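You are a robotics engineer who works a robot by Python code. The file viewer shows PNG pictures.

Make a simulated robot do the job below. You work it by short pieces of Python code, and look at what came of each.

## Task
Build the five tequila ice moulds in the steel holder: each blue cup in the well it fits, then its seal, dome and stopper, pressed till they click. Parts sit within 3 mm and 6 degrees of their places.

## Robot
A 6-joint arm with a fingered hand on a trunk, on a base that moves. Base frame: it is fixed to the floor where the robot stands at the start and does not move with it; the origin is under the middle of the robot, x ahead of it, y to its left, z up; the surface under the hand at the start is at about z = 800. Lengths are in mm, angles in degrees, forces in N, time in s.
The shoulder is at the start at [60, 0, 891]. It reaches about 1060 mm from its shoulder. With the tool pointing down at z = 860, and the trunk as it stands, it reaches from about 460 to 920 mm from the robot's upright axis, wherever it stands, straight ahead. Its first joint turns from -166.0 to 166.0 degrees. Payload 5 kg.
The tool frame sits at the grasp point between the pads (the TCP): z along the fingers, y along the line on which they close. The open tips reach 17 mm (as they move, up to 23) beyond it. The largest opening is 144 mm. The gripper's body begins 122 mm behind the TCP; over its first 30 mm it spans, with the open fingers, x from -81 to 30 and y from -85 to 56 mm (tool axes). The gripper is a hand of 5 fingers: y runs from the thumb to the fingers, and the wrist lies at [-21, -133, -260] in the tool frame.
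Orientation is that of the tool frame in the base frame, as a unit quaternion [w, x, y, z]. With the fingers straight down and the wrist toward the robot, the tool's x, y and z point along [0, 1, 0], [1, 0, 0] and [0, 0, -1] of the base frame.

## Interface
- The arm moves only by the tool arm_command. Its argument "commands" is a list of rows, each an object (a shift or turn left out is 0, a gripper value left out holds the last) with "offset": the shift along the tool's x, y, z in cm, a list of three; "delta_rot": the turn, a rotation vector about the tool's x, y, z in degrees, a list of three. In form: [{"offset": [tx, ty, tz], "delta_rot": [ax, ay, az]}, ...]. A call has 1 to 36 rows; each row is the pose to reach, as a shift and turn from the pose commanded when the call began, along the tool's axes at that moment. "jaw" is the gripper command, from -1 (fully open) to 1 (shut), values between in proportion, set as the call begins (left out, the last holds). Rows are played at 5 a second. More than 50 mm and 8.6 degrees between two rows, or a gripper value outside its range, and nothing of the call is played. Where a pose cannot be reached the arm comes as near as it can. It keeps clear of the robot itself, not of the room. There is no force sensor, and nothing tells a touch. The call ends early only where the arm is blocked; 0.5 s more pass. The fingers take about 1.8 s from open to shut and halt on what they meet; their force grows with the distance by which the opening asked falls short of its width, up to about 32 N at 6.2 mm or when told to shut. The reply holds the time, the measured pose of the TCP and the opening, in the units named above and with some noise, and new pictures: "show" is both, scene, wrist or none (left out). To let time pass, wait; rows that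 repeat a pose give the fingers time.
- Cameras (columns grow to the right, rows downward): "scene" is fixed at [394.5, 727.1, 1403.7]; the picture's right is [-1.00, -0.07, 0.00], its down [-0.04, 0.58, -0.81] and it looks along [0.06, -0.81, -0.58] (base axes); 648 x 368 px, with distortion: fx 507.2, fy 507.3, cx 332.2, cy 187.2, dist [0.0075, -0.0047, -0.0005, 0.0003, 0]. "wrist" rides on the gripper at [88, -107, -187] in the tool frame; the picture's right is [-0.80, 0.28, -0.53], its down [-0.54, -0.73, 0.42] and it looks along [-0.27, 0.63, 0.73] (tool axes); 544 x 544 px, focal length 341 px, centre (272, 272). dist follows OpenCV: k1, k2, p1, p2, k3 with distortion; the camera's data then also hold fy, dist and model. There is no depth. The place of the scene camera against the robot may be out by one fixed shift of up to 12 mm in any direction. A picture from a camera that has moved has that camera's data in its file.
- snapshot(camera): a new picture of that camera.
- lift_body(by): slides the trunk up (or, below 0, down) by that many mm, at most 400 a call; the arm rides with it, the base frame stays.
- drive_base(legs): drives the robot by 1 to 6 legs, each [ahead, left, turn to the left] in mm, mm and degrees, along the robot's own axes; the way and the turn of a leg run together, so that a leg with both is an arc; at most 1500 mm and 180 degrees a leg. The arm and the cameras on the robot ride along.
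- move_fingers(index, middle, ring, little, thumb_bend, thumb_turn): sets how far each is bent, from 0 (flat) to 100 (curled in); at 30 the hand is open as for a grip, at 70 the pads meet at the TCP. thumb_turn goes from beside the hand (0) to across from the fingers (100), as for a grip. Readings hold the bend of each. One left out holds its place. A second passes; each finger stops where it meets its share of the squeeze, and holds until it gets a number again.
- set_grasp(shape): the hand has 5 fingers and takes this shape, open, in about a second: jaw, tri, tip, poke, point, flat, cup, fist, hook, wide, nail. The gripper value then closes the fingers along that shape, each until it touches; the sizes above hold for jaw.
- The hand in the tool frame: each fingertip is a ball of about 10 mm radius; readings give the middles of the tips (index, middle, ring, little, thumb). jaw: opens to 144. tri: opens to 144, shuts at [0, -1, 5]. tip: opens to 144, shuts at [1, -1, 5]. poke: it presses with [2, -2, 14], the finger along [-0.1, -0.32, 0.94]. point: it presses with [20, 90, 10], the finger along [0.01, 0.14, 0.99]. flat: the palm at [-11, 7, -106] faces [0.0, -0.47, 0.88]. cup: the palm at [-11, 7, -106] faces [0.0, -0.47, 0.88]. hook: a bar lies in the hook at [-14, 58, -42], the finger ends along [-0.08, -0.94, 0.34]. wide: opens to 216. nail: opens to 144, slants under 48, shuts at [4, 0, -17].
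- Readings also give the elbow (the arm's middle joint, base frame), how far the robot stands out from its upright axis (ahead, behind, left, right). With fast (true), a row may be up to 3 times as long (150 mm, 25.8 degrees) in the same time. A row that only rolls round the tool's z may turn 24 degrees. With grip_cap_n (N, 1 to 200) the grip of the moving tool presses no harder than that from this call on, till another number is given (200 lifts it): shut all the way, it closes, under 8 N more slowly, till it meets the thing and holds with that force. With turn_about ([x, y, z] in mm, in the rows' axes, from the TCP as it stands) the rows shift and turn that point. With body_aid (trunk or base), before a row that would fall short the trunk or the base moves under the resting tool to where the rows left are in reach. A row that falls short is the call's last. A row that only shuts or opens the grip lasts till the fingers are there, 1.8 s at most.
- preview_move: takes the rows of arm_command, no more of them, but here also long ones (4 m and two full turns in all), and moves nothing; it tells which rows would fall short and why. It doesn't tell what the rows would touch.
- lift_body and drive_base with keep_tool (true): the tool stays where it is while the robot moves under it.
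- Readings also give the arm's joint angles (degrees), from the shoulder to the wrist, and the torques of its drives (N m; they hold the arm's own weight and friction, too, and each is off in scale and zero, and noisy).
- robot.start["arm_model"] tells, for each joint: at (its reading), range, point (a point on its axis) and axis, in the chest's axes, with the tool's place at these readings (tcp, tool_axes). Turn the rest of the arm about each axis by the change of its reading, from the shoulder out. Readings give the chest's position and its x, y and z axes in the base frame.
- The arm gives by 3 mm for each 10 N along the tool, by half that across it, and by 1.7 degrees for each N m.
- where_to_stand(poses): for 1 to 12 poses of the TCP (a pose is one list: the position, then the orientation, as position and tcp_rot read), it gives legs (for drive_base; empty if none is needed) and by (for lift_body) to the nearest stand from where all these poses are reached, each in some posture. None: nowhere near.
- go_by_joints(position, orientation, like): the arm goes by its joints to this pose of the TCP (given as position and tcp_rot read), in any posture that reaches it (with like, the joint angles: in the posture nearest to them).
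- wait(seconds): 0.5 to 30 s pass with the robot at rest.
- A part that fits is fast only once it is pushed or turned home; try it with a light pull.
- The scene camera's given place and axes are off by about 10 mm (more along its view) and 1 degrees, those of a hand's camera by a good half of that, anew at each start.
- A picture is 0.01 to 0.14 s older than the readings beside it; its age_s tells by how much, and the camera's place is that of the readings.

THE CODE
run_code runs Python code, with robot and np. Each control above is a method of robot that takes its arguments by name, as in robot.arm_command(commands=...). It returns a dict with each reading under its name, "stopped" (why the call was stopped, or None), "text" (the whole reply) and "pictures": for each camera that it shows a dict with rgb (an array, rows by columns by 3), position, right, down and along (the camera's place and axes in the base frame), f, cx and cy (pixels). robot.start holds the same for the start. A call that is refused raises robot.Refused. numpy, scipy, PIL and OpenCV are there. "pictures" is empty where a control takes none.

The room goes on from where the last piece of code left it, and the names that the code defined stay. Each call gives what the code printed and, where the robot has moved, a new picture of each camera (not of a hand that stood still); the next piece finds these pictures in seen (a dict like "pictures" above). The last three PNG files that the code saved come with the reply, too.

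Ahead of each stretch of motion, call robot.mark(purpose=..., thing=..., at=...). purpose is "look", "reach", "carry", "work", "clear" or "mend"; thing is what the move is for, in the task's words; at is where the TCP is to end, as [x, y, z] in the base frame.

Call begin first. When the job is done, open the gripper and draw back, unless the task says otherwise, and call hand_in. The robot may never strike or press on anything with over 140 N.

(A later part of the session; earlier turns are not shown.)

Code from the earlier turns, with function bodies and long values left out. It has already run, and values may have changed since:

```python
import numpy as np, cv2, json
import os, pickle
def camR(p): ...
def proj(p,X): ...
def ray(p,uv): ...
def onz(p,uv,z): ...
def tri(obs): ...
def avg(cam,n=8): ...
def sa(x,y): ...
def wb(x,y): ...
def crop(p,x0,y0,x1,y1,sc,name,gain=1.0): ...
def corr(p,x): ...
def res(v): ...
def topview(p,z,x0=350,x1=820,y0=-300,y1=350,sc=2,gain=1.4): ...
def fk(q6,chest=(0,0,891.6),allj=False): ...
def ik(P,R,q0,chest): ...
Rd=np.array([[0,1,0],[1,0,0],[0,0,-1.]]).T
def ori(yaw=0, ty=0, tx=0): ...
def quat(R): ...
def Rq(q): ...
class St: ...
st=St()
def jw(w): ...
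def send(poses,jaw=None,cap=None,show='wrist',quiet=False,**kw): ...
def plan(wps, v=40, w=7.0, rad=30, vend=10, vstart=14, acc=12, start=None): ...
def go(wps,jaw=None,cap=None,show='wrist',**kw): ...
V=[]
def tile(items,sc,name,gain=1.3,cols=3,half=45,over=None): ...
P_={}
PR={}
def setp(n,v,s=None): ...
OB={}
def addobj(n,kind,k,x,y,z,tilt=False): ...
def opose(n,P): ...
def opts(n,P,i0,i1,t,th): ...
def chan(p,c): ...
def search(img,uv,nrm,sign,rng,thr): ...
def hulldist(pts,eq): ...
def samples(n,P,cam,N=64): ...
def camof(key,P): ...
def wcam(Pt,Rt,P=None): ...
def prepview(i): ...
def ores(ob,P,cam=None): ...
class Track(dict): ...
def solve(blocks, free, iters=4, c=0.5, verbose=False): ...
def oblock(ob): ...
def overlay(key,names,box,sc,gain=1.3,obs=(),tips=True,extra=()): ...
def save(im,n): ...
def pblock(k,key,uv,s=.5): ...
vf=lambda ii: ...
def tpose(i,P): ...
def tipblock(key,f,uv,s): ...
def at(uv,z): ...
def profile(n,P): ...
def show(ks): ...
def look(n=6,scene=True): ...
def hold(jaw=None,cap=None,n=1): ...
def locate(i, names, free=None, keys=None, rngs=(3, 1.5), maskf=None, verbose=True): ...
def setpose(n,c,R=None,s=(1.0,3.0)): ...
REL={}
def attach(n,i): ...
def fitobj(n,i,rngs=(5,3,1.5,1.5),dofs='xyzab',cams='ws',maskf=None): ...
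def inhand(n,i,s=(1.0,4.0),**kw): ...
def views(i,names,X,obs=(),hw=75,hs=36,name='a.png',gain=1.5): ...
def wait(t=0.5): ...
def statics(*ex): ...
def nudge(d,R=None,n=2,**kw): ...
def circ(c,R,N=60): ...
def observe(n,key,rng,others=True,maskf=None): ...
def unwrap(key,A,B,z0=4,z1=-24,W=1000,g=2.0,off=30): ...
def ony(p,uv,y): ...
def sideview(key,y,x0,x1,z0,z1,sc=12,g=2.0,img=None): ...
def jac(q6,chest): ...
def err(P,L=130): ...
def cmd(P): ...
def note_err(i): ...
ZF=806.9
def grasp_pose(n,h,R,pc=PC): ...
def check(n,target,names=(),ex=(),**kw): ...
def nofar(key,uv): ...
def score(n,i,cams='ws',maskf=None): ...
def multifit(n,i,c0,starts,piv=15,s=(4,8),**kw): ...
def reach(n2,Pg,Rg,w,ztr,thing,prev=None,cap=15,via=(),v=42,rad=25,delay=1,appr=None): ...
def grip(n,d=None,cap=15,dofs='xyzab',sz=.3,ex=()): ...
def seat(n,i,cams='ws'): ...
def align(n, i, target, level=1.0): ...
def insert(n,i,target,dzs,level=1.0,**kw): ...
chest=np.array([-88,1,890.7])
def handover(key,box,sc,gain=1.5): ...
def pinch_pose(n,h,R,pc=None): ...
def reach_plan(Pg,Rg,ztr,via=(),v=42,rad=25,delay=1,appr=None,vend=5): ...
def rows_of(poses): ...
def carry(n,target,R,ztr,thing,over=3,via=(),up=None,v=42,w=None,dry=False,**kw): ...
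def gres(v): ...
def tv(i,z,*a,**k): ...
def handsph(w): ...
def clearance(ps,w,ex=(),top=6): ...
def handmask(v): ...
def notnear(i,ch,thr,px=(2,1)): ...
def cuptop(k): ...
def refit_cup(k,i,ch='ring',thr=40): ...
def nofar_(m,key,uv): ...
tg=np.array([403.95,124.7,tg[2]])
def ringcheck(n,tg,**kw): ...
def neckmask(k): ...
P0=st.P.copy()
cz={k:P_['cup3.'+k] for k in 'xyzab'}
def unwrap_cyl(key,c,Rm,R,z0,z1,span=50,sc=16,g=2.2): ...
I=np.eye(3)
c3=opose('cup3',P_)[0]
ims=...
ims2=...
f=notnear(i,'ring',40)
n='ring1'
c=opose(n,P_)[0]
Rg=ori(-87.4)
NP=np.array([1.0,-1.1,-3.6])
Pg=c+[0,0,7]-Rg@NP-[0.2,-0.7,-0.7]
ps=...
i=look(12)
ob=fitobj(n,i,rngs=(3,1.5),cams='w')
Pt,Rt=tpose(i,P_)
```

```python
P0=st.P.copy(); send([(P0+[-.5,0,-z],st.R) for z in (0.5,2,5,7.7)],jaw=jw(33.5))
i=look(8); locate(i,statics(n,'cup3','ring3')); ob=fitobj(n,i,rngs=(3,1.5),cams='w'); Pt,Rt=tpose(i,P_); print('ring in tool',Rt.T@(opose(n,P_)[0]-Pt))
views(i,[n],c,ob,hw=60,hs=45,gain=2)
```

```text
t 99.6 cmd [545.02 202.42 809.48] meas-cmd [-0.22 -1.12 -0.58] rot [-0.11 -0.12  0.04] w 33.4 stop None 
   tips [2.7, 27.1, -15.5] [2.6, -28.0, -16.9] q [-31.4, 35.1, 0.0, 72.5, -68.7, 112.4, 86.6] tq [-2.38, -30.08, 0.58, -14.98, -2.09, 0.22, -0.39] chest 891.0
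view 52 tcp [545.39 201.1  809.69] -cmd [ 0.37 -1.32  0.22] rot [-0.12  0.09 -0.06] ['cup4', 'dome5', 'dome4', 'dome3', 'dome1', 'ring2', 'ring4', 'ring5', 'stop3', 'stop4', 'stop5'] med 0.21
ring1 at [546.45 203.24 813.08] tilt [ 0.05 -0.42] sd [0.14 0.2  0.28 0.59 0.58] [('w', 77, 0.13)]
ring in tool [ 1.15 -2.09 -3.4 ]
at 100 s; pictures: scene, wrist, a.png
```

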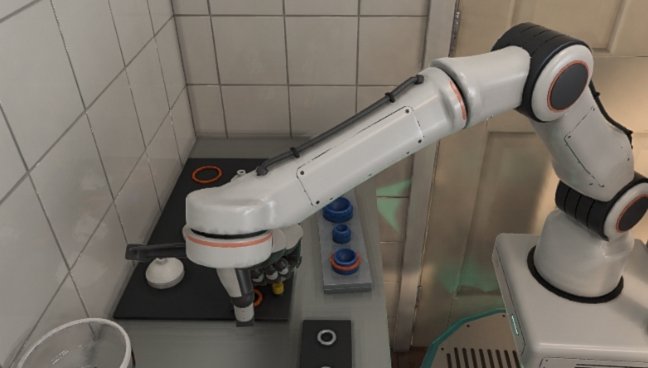

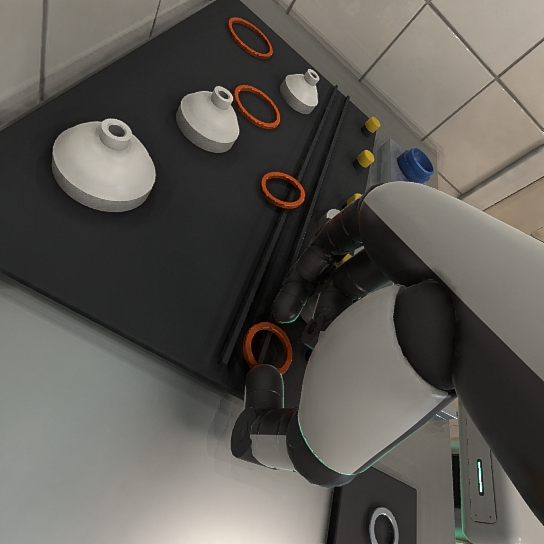

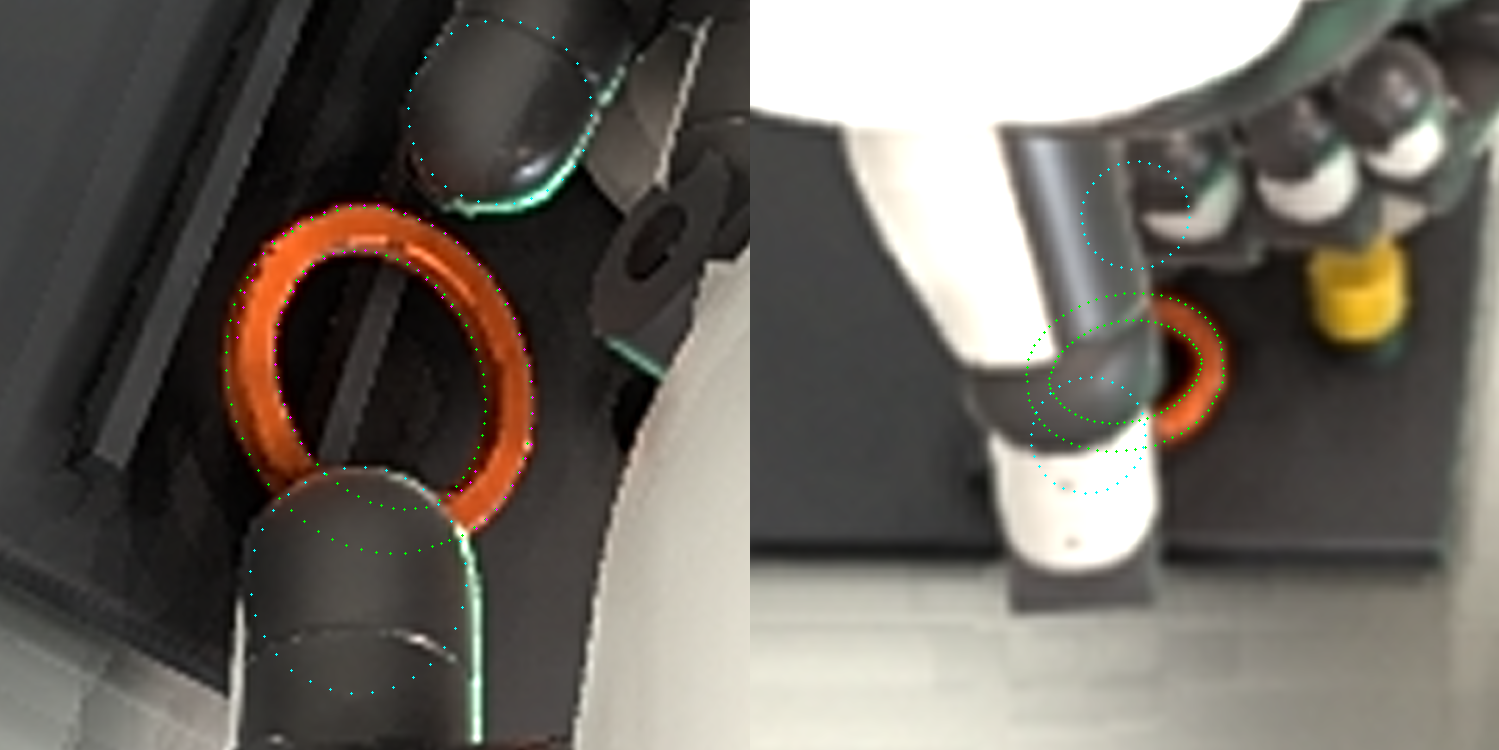

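```python
hold(jaw=1,cap=5)
i=look(8); locate(i,statics(n,'cup3','ring3')); c=opose(n,P_)[0]; setpose(n,c,None,(2,4)); PR[n+'.z']=(c[2]+.3,.5); ob=fitobj(n,i,rngs=(5,3,1.5),cams='w'); attach(n,i); print(REL[n][0])
views(i,[n],c,ob,hw=60,hs=45,gain=2)
```

```text
t 100.7 cmd [545.02 202.42 809.48] meas-cmd [-0.22 -1.12 -0.08] rot [-0.11 -0.12  0.04] w 27.9 stop None 
   tips [3.1, 23.4, -16.1] [2.4, -25.9, -17.7] q [-31.4, 35.1, 0.0, 72.5, -68.7, 112.4, 86.6] tq [-2.31, -28.87, 0.57, -15.5, -1.85, 0.37, -0.26] chest 891.0
view 53 tcp [545.45 201.01 810.22] -cmd [ 0.43 -1.41  0.74] rot [-0.11  0.07 -0.03] ['cup4', 'dome5', 'dome4', 'dome3', 'dome1', 'ring2', 'ring4', 'ring5', 'stop3', 'stop4', 'stop5'] med 0.2
ring1 at [547.1  202.21 813.47] tilt [ 0.74 -0.56] sd [0.21 0.31 0.46 0.74 0.72] [('w', 71, 0.11)]
[ 1.7  -1.12 -3.25]
at 101 s; pictures: scene, wrist, a.png
```

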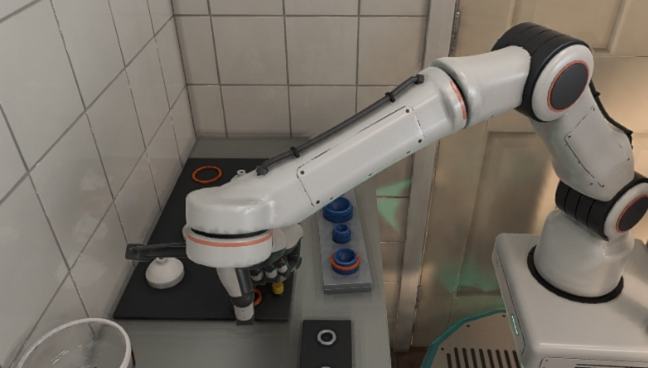

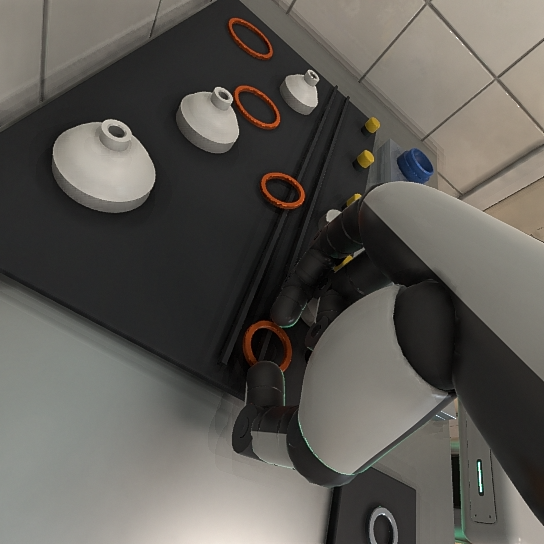

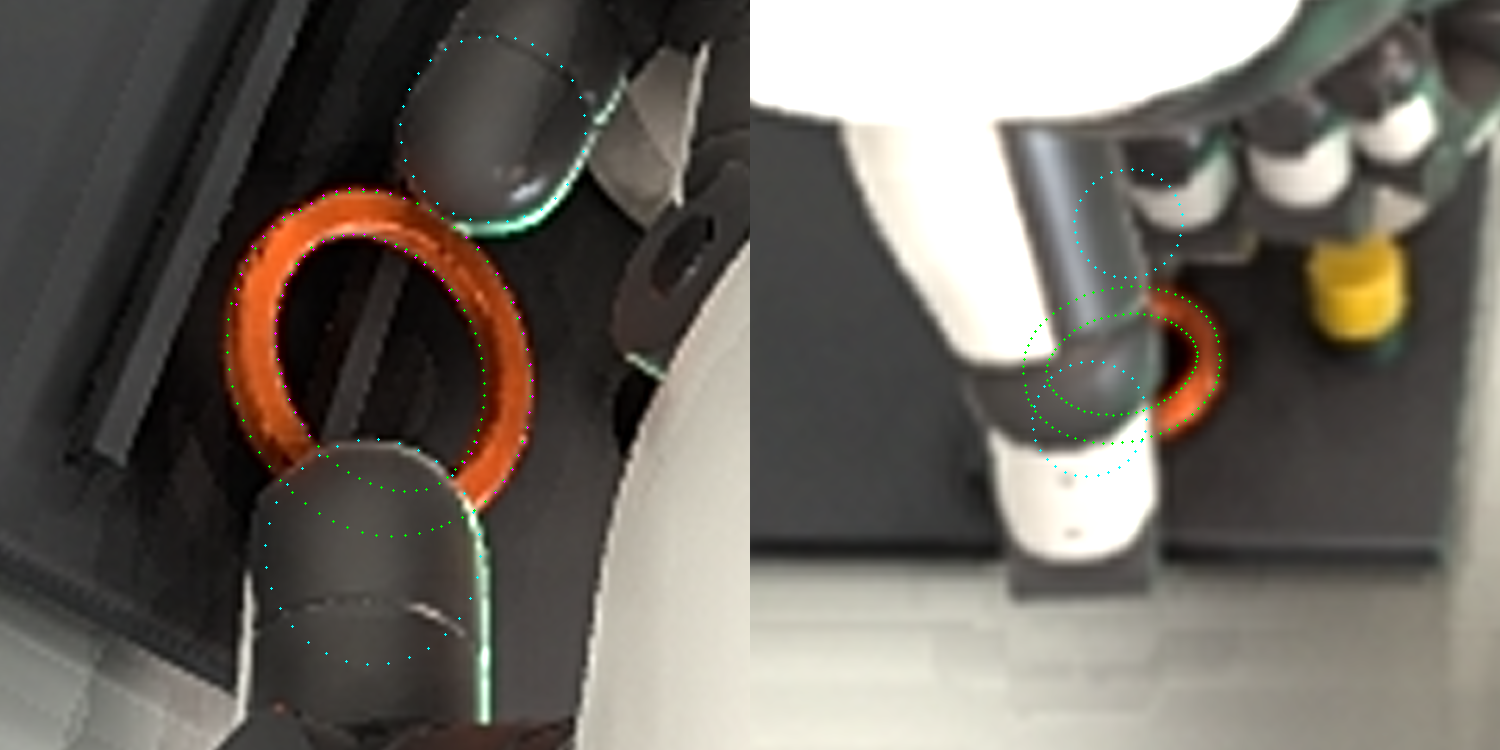

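```python
def ring_over(n,k):
    i=look(12); locate(i,statics(n,'cup%s'%k,*[m for m in OB if OB[m].get('placed')])); note_err(i); ob=inhand(n,i,s=(1.5,4))
    c0=opose('cup%s'%k,P_)[0]; ob+=refit_cup(k,i); c1=opose('cup%s'%k,P_)[0]
    P_['cup%s.x'%k],P_['cup%s.y'%k]=(c0[:2]+c1[:2])/2
    tg=cuptop(k); print('to target',tg-opose(n,P_)[0])
    views(i,[n,'cup%s'%k],tg,ob,hw=60,hs=30,gain=1.6); return i,tg
OB['ring3']['placed']=True; OB['ring3']['hide']=True; OB['cup3']['hide']=True
P_['cup1.x'],P_['cup1.y']=413.42,56.1
carry(n,cuptop(1),ori(0),860,'seal',over=3.5,rad=22,v=34,w=None)
i,tg=ring_over(n,1)
```

```text
18 {'cup1': (6.2, 17, 9), 'ribA': (7.6, 0, 9), 'dome2': (10.4, 0, 21), 'ribB': (17.1, 0, 9), 'stop1': (21.6, 0, 21), 'holder': (24.8, 17, 9)}
t 104.8 cmd [416.24  55.22 838.03] meas-cmd [-0.64 -2.12  1.17] rot [-0.16  0.    0.16] w 27.3 stop None 
   tips [3.1, 23.4, -16.1] [2.4, -25.9, -17.7] q [-5.9, -18.6, 0.0, 133.7, -15.9, 32.7, 2.9] tq [-2.76, -11.23, 0.32, -18.3, -0.33, -1.47, -0.24] chest 891.4
view 54 tcp [415.05  53.54 838.75] -cmd [-1.19 -1.68  0.72] rot [-0.06 -0.06  0.07] ['cup4', 'dome5', 'dome4', 'dome2', 'dome1', 'ring2', 'stop1', 'stop2'] med 0.13
ring1 at [413.84  55.29 841.76] tilt [-0.17  1.28] sd [0.17 0.15 0.28 0.48 0.58] [('w', 98, 0.13), ('s', 67, 0.16)]
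   rel [ 1.74 -1.2  -3.01] change [ 0.05 -0.08  0.24]
cup1 at [413.01  56.05 807.22] tilt [ 0. -0.] sd [0.13 0.14 0.1  0.01 0.01] [('w', 43, 0.2)]
to target [-0.63  0.79 -3.89]
at 105 s; pictures: scene, wrist, a.png
```

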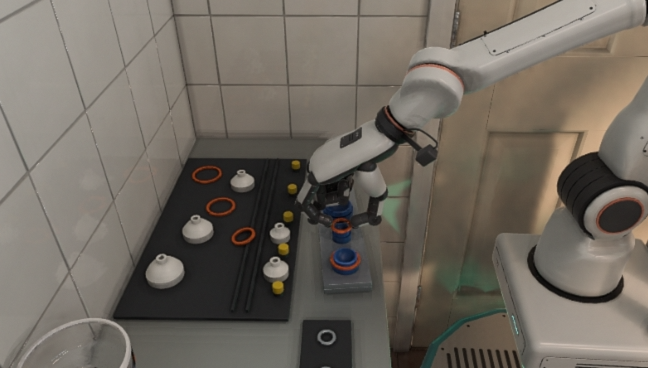

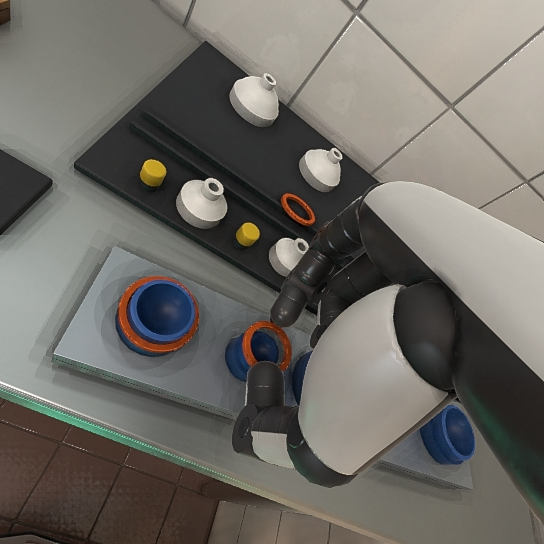

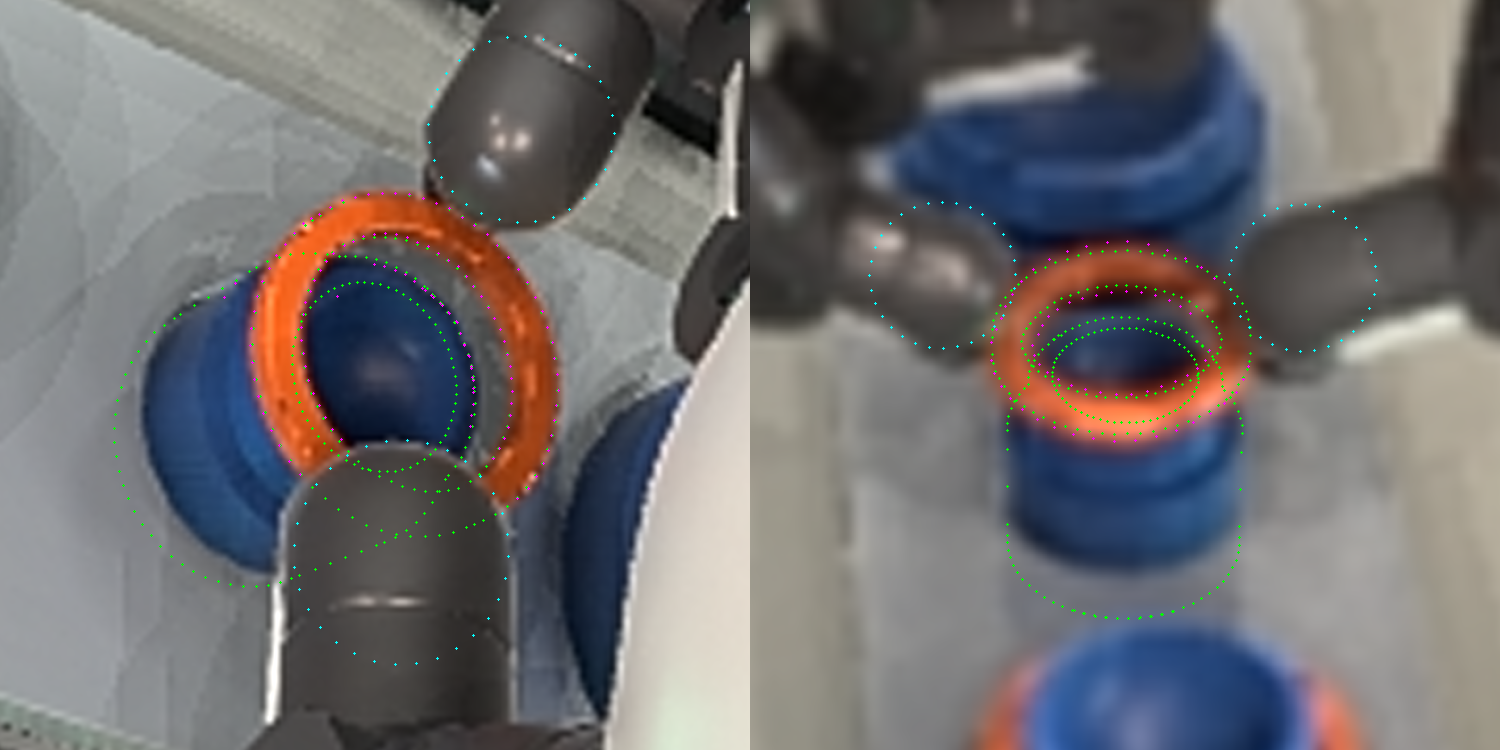

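```python
def ringseat(k,i,cams='ws'):
    m='ring%s'%k; setpose(m,opose('cup%s'%k,P_)[0]+[0,0,21.7],None,(1.5,4)); return fitobj(m,i,rngs=(4,2,1.5),maskf=neckmask(k),cams=cams)
ringseat(3,i)
insert(n,i,tg,(2.2,0.3,-2.5,-6,-9.8),level=0)
i=ringcheck(n,tg,maskf=neckmask(1))
```

```text
ring3 at [403.84 124.82 829.41] tilt [-0.13 -0.12] sd [0.15 0.07 0.33 0.72 0.61] [('w', 72, 0.14), ('s', 25, 0.06)]
t 106.2 cmd [415.61  56.01 824.34] meas-cmd [-0.81 -1.71  1.86] rot [-0.08 -0.08  0.16] w 27.5 stop None 
   tips [3.1, 23.4, -16.1] [2.4, -25.9, -17.7] q [-6.1, -17.8, 0.0, 135.1, -16.2, 30.1, 4.8] tq [-2.41, -8.32, 0.64, -16.93, -0.12, -1.27, -0.23] chest 891.4
view 55 tcp [414.71  54.85 825.59] -cmd [-0.9  -1.16  1.24] rot [-0.07 -0.17  0.06] ['cup4', 'cup2', 'dome5', 'dome4', 'dome2', 'dome1', 'ring2', 'stop1', 'stop2'] med 0.14
ring1 at [413.12  56.83 829.5 ] tilt [-1.01  1.36] sd [0.37 0.25 0.74 2.16 1.15] [('w', 40, 0.1), ('s', 14, 0.08)]
   rel [ 1.98 -1.58 -3.92] change [ 0.23 -0.38 -0.91]
above shoulder [-0.09  0.76  1.28]
at 106 s; pictures: scene, wrist, a.png
```

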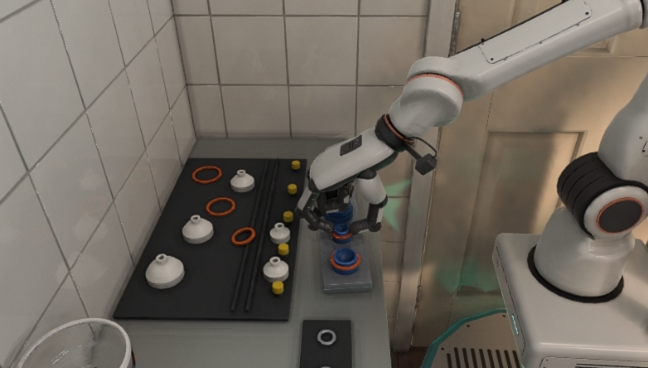

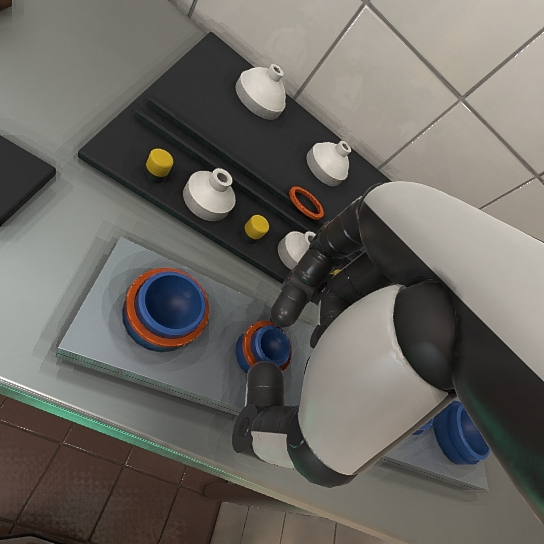

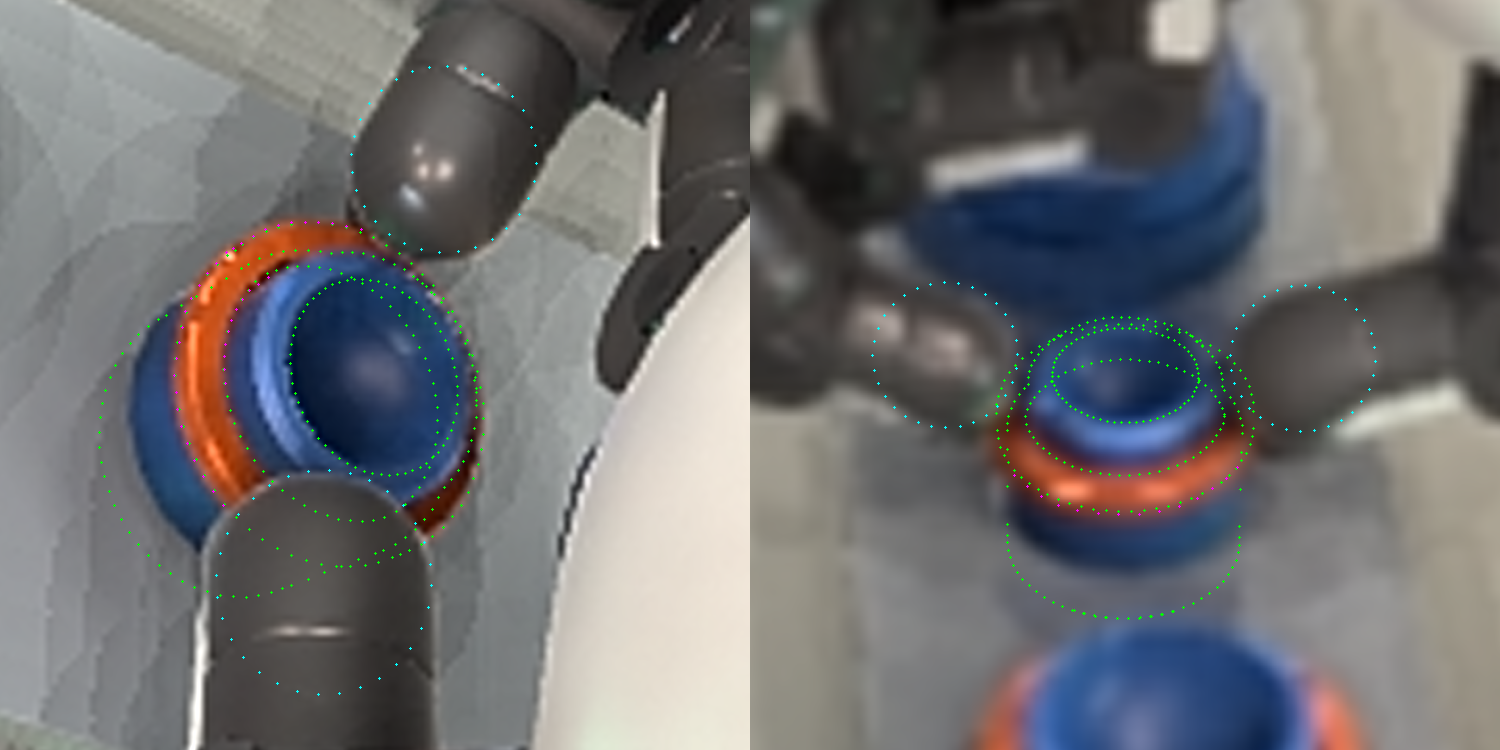

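```python
for m in('ring1','cup1'): OB[m]['hide']=True
n='ring2'; c,Rr=opose(n,P_); Rg=ori(-87.4,-13.5)
NP=np.array([1.8,-1.1,-3.5])
Pg0=c-Rg@NP
print(clearance([(Pg0,Rg)],39,[n]),clearance([(Pg0,Rg)],33,[n]))
Pg=Pg0-Rg[:,2]*7-[0.5,-0.9,-0.3]
ps=[(st.P,st.R)]*2+plan([(np.r_[st.P[:2],860],st.R),(np.r_[Pg[0]+3,Pg[1],860],ori(-80,-12)),(Pg,Rg)],v=36,w=7.8,vend=5,vstart=7,rad=25)
print(len(ps),clearance(ps[3:],39,[n,'ring1']))
print(robot.preview_move(commands=rows_of(ps))['text'],ik(Pg,Rg,np.array([-20,35,70,-69,110,85]),chest))
```

```text
{'ribB': (2.6, 0, 9), 'wall': (18.2, 0, 15), 'ribA': (22.4, 0, 9), 'dome1': (29.4, 0, 22), 'ring4': (31.9, 0, 2), 'stop3': (33.4, 0, 23)} {'ribB': (2.6, 0, 9), 'wall': (18.2, 0, 15), 'ribA': (22.4, 0, 9), 'dome1': (29.4, 0, 22), 'ring4': (33.4, 0, 2), 'stop3': (33.4, 0, 23)}
18 {'ribB': (8.6, 14, 9), 'wall': (17.0, 14, 15), 'cup1': (18.3, 0, 9), 'ribA': (26.1, 14, 9), 'dome1': (30.6, 5, 0), 'ring4': (34.8, 14, 2)}
every row is in reach
fingertips at the last pose, as now bent (base frame): [[593.0, 34.0, 830.0], [593.0, 61.0, 896.0], [572.0, 63.0, 912.0], [558.0, 64.0, 922.0], [592.0, 83.0, 832.0]] (array([-16.57,  42.44,  60.44, -75.04, 121.86,  58.81]), np.float64(2.7826018759573815e-13))
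at 106 s; pictures: scene, wrist
```

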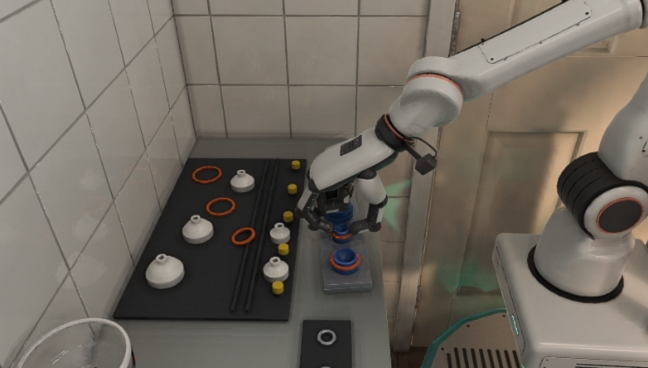

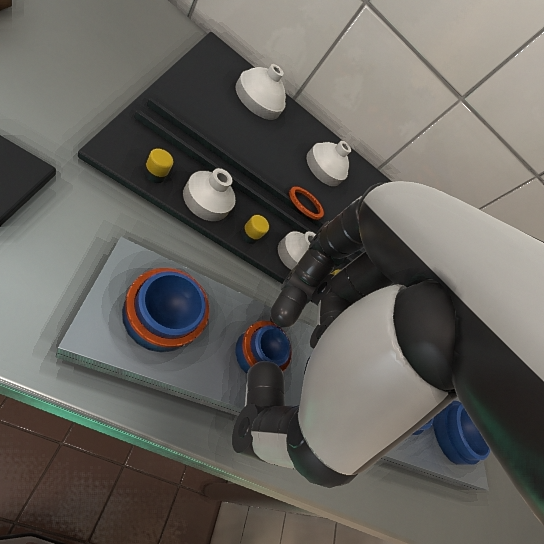

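```python
robot.mark(purpose='reach',thing='seal',at=[float(x) for x in Pg0])
send(ps,jaw=jw(39.5))
i=look(12); locate(i,statics(n))
setpose(n,c,Rr,(1,1.5)); PR[n+'.z']=(c[2],.4); ob=fitobj(n,i,rngs=(3,1.5),cams='w')
Pt,Rt=tpose(i,P_); print('ring in tool',Rt.T@(opose(n,P_)[0]-Pt),Rt.T@opose(n,P_)[1][:,2])
views(i,[n],c,ob,hw=85,hs=45,gain=2)
```

```text
t 111.0 cmd [585.83  57.82 814.85] meas-cmd [-1.43  0.08 -0.55] rot [-0.36  0.05  0.21] w 39.2 stop None 
   tips [2.1, 29.9, -16.6] [3.3, -31.7, -18.0] q [-16.6, 42.1, 0.0, 60.9, -75.2, 121.7, 58.9] tq [-2.06, -32.77, 0.5, -15.17, -2.17, -0.11, -0.16] chest 890.9
view 56 tcp [586.82  56.85 814.12] -cmd [ 1.   -0.98 -0.73] rot [-0.28  0.04  0.3 ] ['dome5', 'dome4', 'dome3', 'dome2', 'ring4', 'ring5'] med 0.31
ring2 at [586.76  58.45 810.93] tilt [-0.66 14.14] sd [0.26 0.27 0.35 0.61 0.62] [('w', 78, 0.13)]
ring in tool [ 0.77 -1.62  3.09] [ 0.01  0.01 -1.  ]
at 111 s; pictures: scene, wrist, a.png
```

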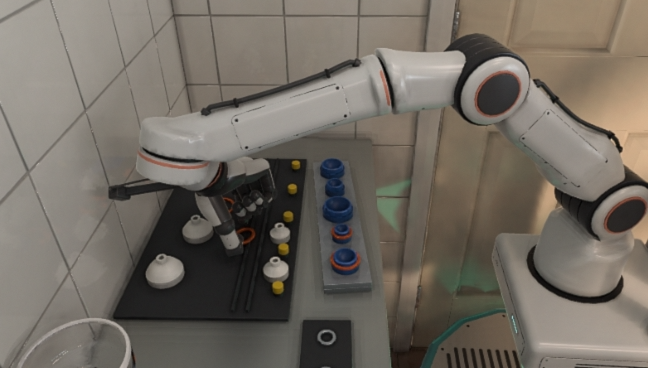

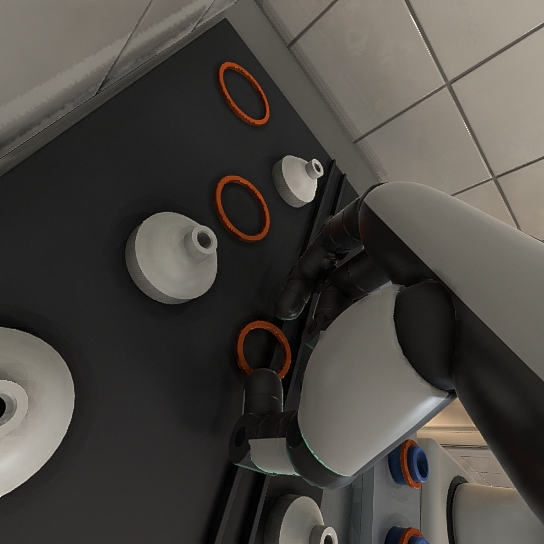

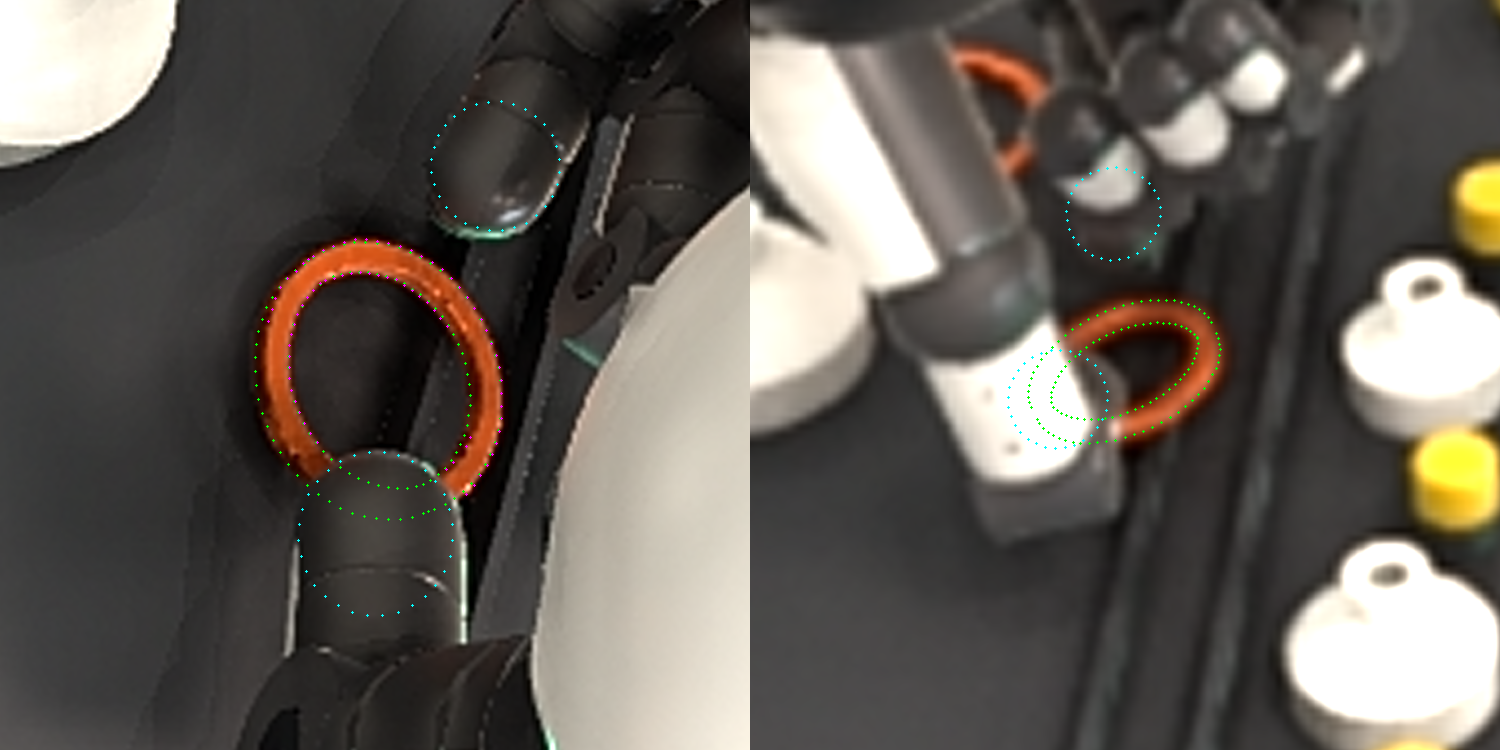

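```python
d=Rt@np.array([-.7,-.5,6.9]); P0=st.P.copy(); send([(P0+d*u,st.R) for u in (.4,.8,1)])
i=look(8); locate(i,statics(n)); ob=fitobj(n,i,rngs=(3,1.5),cams='w'); Pt,Rt=tpose(i,P_); rel=Rt.T@(opose(n,P_)[0]-Pt); print('ring in tool',rel)
assert -4.8<rel[2]<-2.9
hold(jaw=1,cap=5)
i=look(8); locate(i,statics(n)); c,Rr=opose(n,P_); setpose(n,c,Rr,(1.5,4)); PR[n+'.z']=(c[2],.6); ob=fitobj(n,i,rngs=(5,3,1.5),cams='w'); attach(n,i); print(REL[n][0])
views(i,[n],c,ob,hw=60,hs=45,gain=2)
```

```text
t 111.9 cmd [583.51  58.18 808.31] meas-cmd [-1.11 -0.88 -0.91] rot [-0.35  0.16  0.32] w 39.2 stop None 
   tips [2.1, 29.9, -16.6] [3.3, -31.7, -18.0] q [-16.7, 41.7, 0.0, 62.4, -74.2, 120.2, 60.3] tq [-1.55, -32.51, 0.46, -15.39, -2.14, -0.12, -0.2] chest 890.8
view 57 tcp [584.46  56.73 807.16] -cmd [ 0.96 -1.45 -1.15] rot [-0.29  0.16  0.35] ['dome5', 'dome4', 'dome3', 'dome2', 'ring4', 'ring5'] med 0.27
ring2 at [587.22  58.28 810.96] tilt [-0.75 13.86] sd [0.26 0.27 0.33 0.64 0.61] [('w', 85, 0.19)]
ring in tool [ 1.85 -1.38 -4.37]
t 113.0 cmd [583.51  58.18 808.31] meas-cmd [-0.61 -1.48  0.09] rot [-0.35  0.16  0.32] w 33.2 stop None 
   tips [2.9, 25.8, -15.8] [2.7, -29.1, -17.9] q [-16.7, 41.7, 0.0, 62.4, -74.3, 120.3, 60.3] tq [-2.08, -31.74, 0.92, -15.0, -2.1, -0.01, -0.16] chest 890.9
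view 58 tcp [584.59  56.52 807.81] -cmd [ 1.08 -1.66 -0.5 ] rot [-0.36  0.14  0.29] ['dome5', 'dome4', 'dome3', 'dome2', 'ring4', 'ring5'] med 0.26
ring2 at [587.67  57.48 811.43] tilt [ 0.16 14.44] sd [0.36 0.37 0.47 0.82 0.74] [('w', 72, 0.16)]
[ 2.18 -0.79 -4.26]
at 113 s; pictures: scene, wrist, a.png
```

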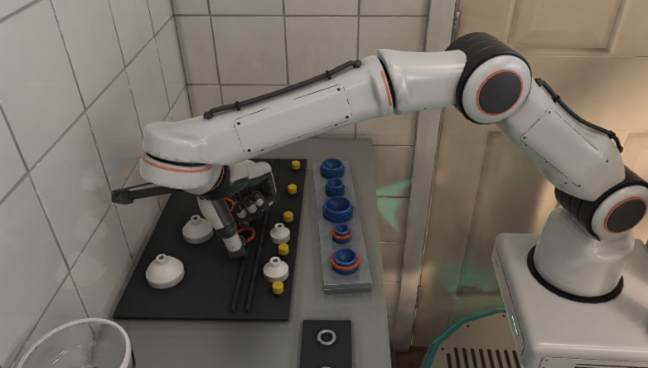

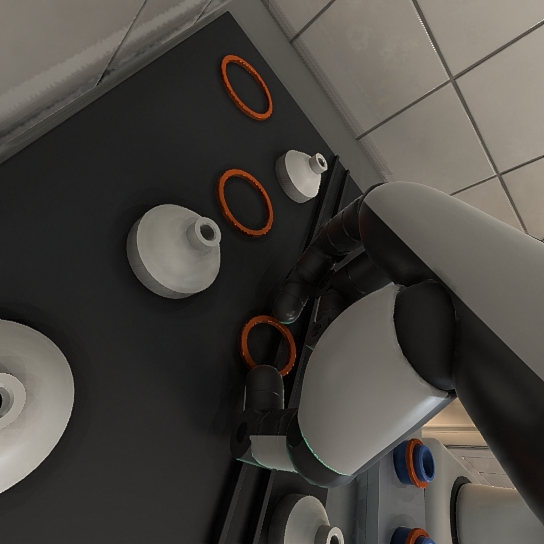

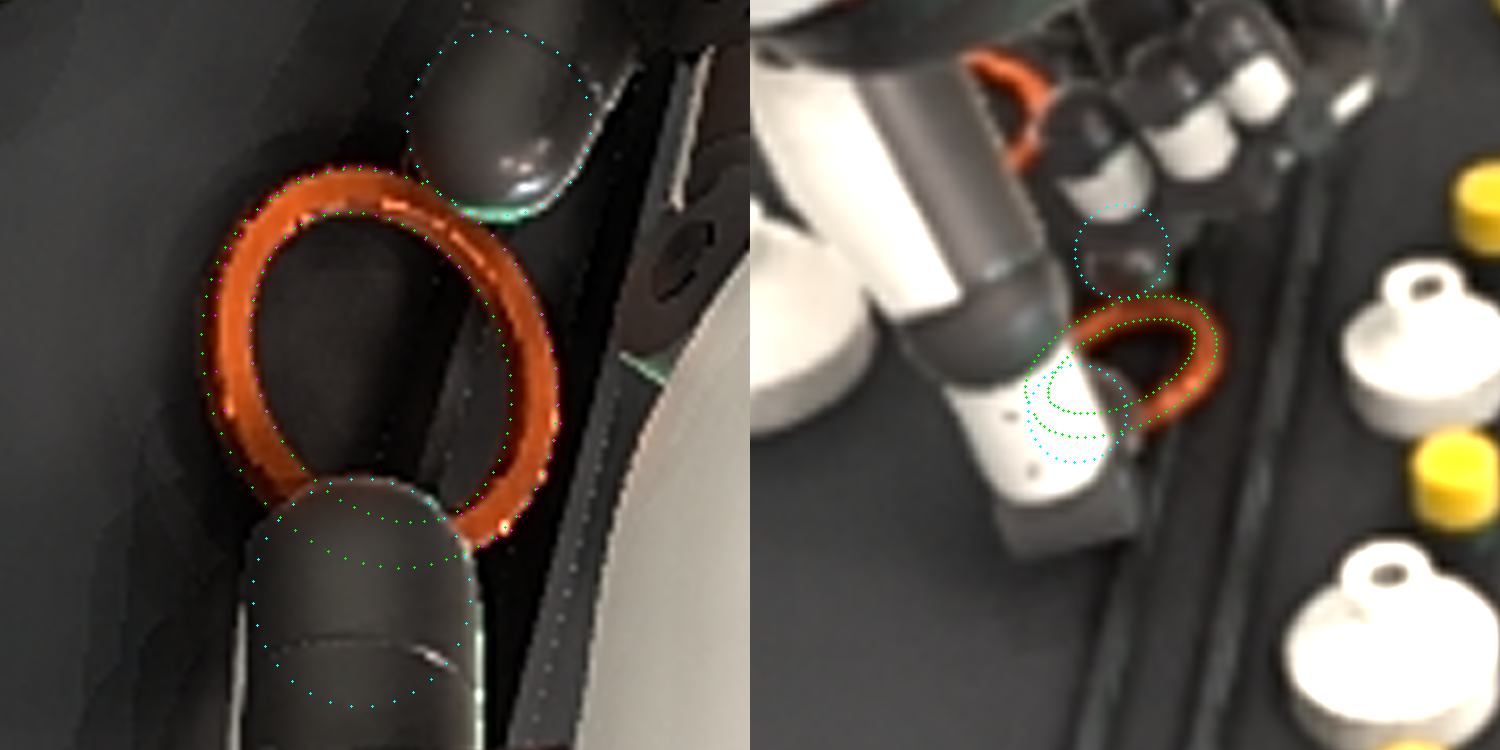

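```python
REL[n]=(np.array([1.9,-1.1,-3.6]),Rd.T)
P_['cup2.x'],P_['cup2.y']=433.52,-80.6
carry(n,cuptop(2),ori(0),860,'seal',over=3.5,rad=22,v=34)
i,tg=ring_over(n,2)
```

```text
18 {'cup2': (5.7, 17, 9), 'ribB': (8.4, 0, 9), 'wall': (19.3, 0, 15), 'holder': (24.2, 17, 9), 'ribA': (24.6, 0, 9), 'stop4': (26.5, 17, 2)}
t 117.6 cmd [435.87 -81.27 837.35] meas-cmd [ 0.83 -0.43  0.85] rot [-0.16  0.16  0.  ] w 32.7 stop None 
   tips [2.9, 25.8, -15.8] [2.7, -29.1, -17.9] q [17.3, -12.5, 0.0, 128.7, 12.0, 34.7, -41.2] tq [-2.24, -12.38, 0.36, -18.2, 0.64, -1.1, -0.26] chest 890.3
view 59 tcp [434.94 -82.22 837.23] -cmd [-0.93 -0.95 -0.13] rot [-0.02  0.22 -0.02] ['cup5', 'dome5', 'dome4', 'dome3', 'dome2', 'dome1', 'ring4', 'ring5', 'stop2', 'stop3', 'stop4'] med 0.14
ring2 at [434.56 -79.73 840.67] tilt [-4.45  2.42] sd [0.16 0.14 0.27 0.46 0.5 ] [('w', 107, 0.17), ('s', 63, 0.16)]
   rel [ 2.49 -0.4  -3.44] change [0.59 0.7  0.16]
cup2 at [433.34 -80.54 807.23] tilt [ 0. -0.] sd [0.11 0.14 0.1  0.01 0.01] [('w', 58, 0.33)]
to target [-1.13 -0.84 -2.79]
at 118 s; pictures: scene, wrist, a.png
```

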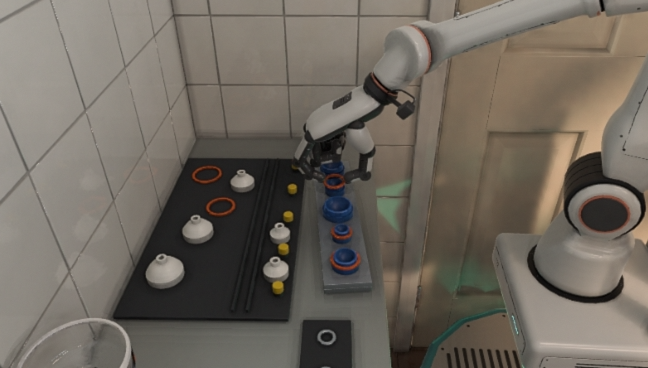

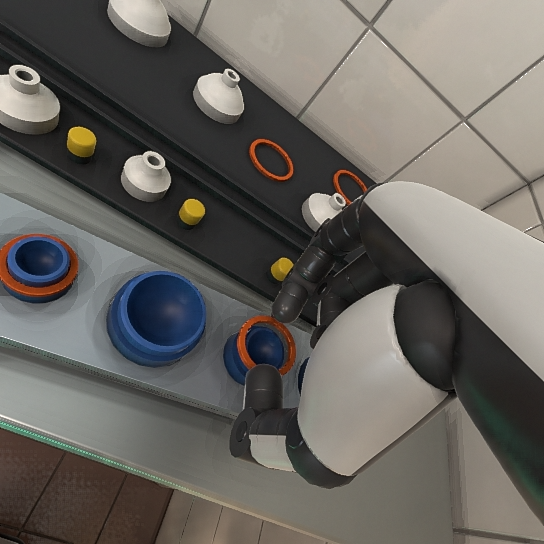

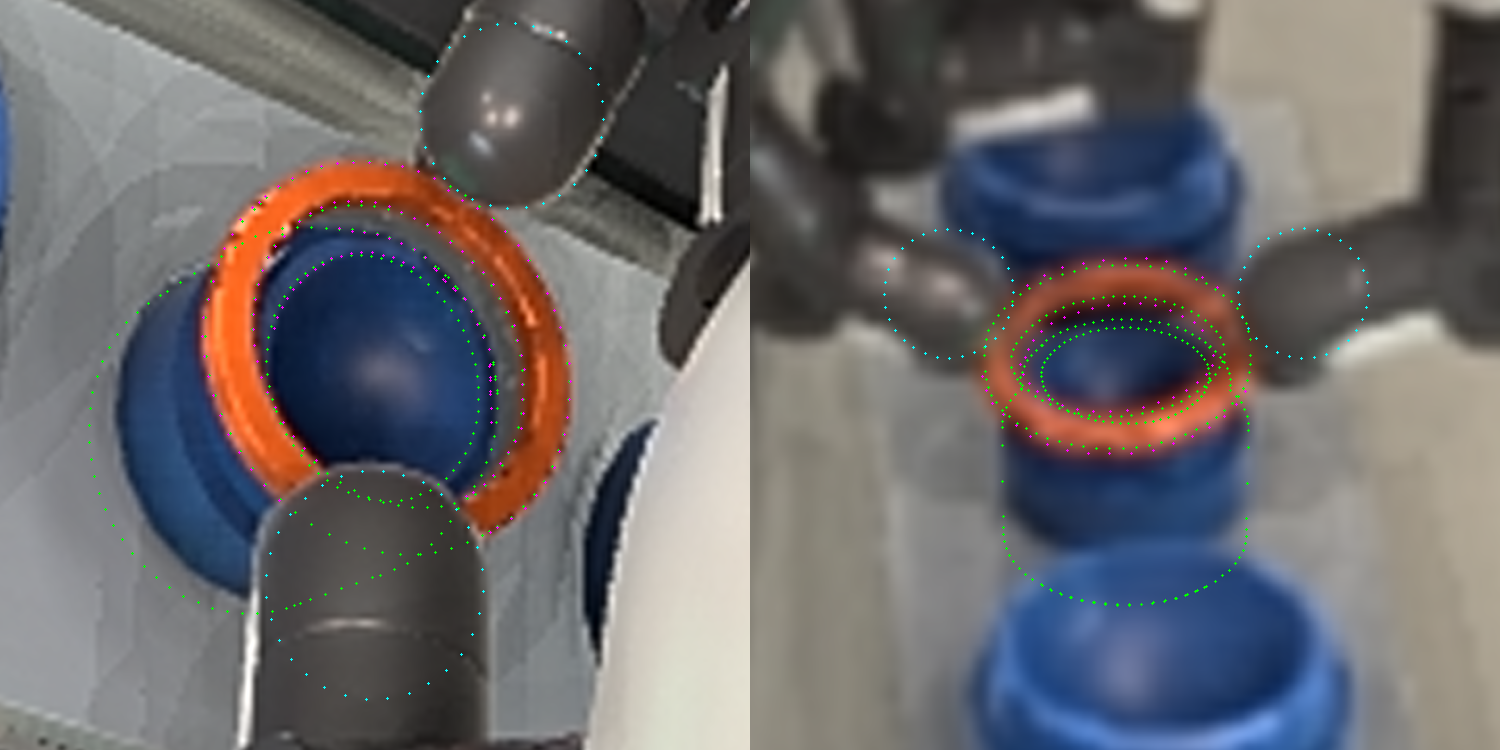

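```python
ringseat(1,i)
m='cup5'; setpose(m,opose(m,P_)[0],None,(.6,.01)); PR[m+'.z']=(ZF+.35,.2); fitobj(m,i,rngs=(2,1.5))
insert(n,i,tg,(2.2,0.5,-2.5,-6,-9.6),level=0)
i=ringcheck(n,tg,maskf=neckmask(2))
```

```text
ring1 at [413.02  56.59 829.3 ] tilt [-1.31  0.75] sd [0.15 0.1  0.34 0.87 0.66] [('w', 62, 0.13), ('s', 25, 0.08)]
cup5 at [423.74 -11.97 807.63] tilt [ 0. -0.] sd [0.08 0.05 0.13 0.01 0.01] [('w', 135, 0.17), ('s', 72, 0.12)]
t 118.9 cmd [434.74 -82.11 824.96] meas-cmd [-0.24 -0.49  0.54] rot [0.   0.16 0.  ] w 32.9 stop None 
   tips [2.9, 25.8, -15.8] [2.7, -29.1, -17.9] q [17.5, -11.8, 0.0, 129.8, 13.9, 32.8, -42.4] tq [-2.52, -12.23, 0.86, -16.96, 0.6, -0.86, -0.33] chest 890.3
view 60 tcp [434.12 -82.94 825.86] -cmd [-0.63 -0.83  0.9 ] rot [0.03 0.12 0.  ] ['cup5', 'dome5', 'dome4', 'dome3', 'dome2', 'dome1', 'ring4', 'ring5', 'stop2', 'stop3', 'stop4'] med 0.15
ring2 at [433.62 -80.41 829.56] tilt [-0.91  1.74] sd [0.33 0.24 0.61 1.59 1.06] [('w', 30, 0.06), ('s', 15, 0.02)]
   rel [ 2.54 -0.51 -3.7 ] change [ 0.04 -0.11 -0.26]
above shoulder [0.19 0.16 1.33]
at 119 s; pictures: scene, wrist, a.png
```

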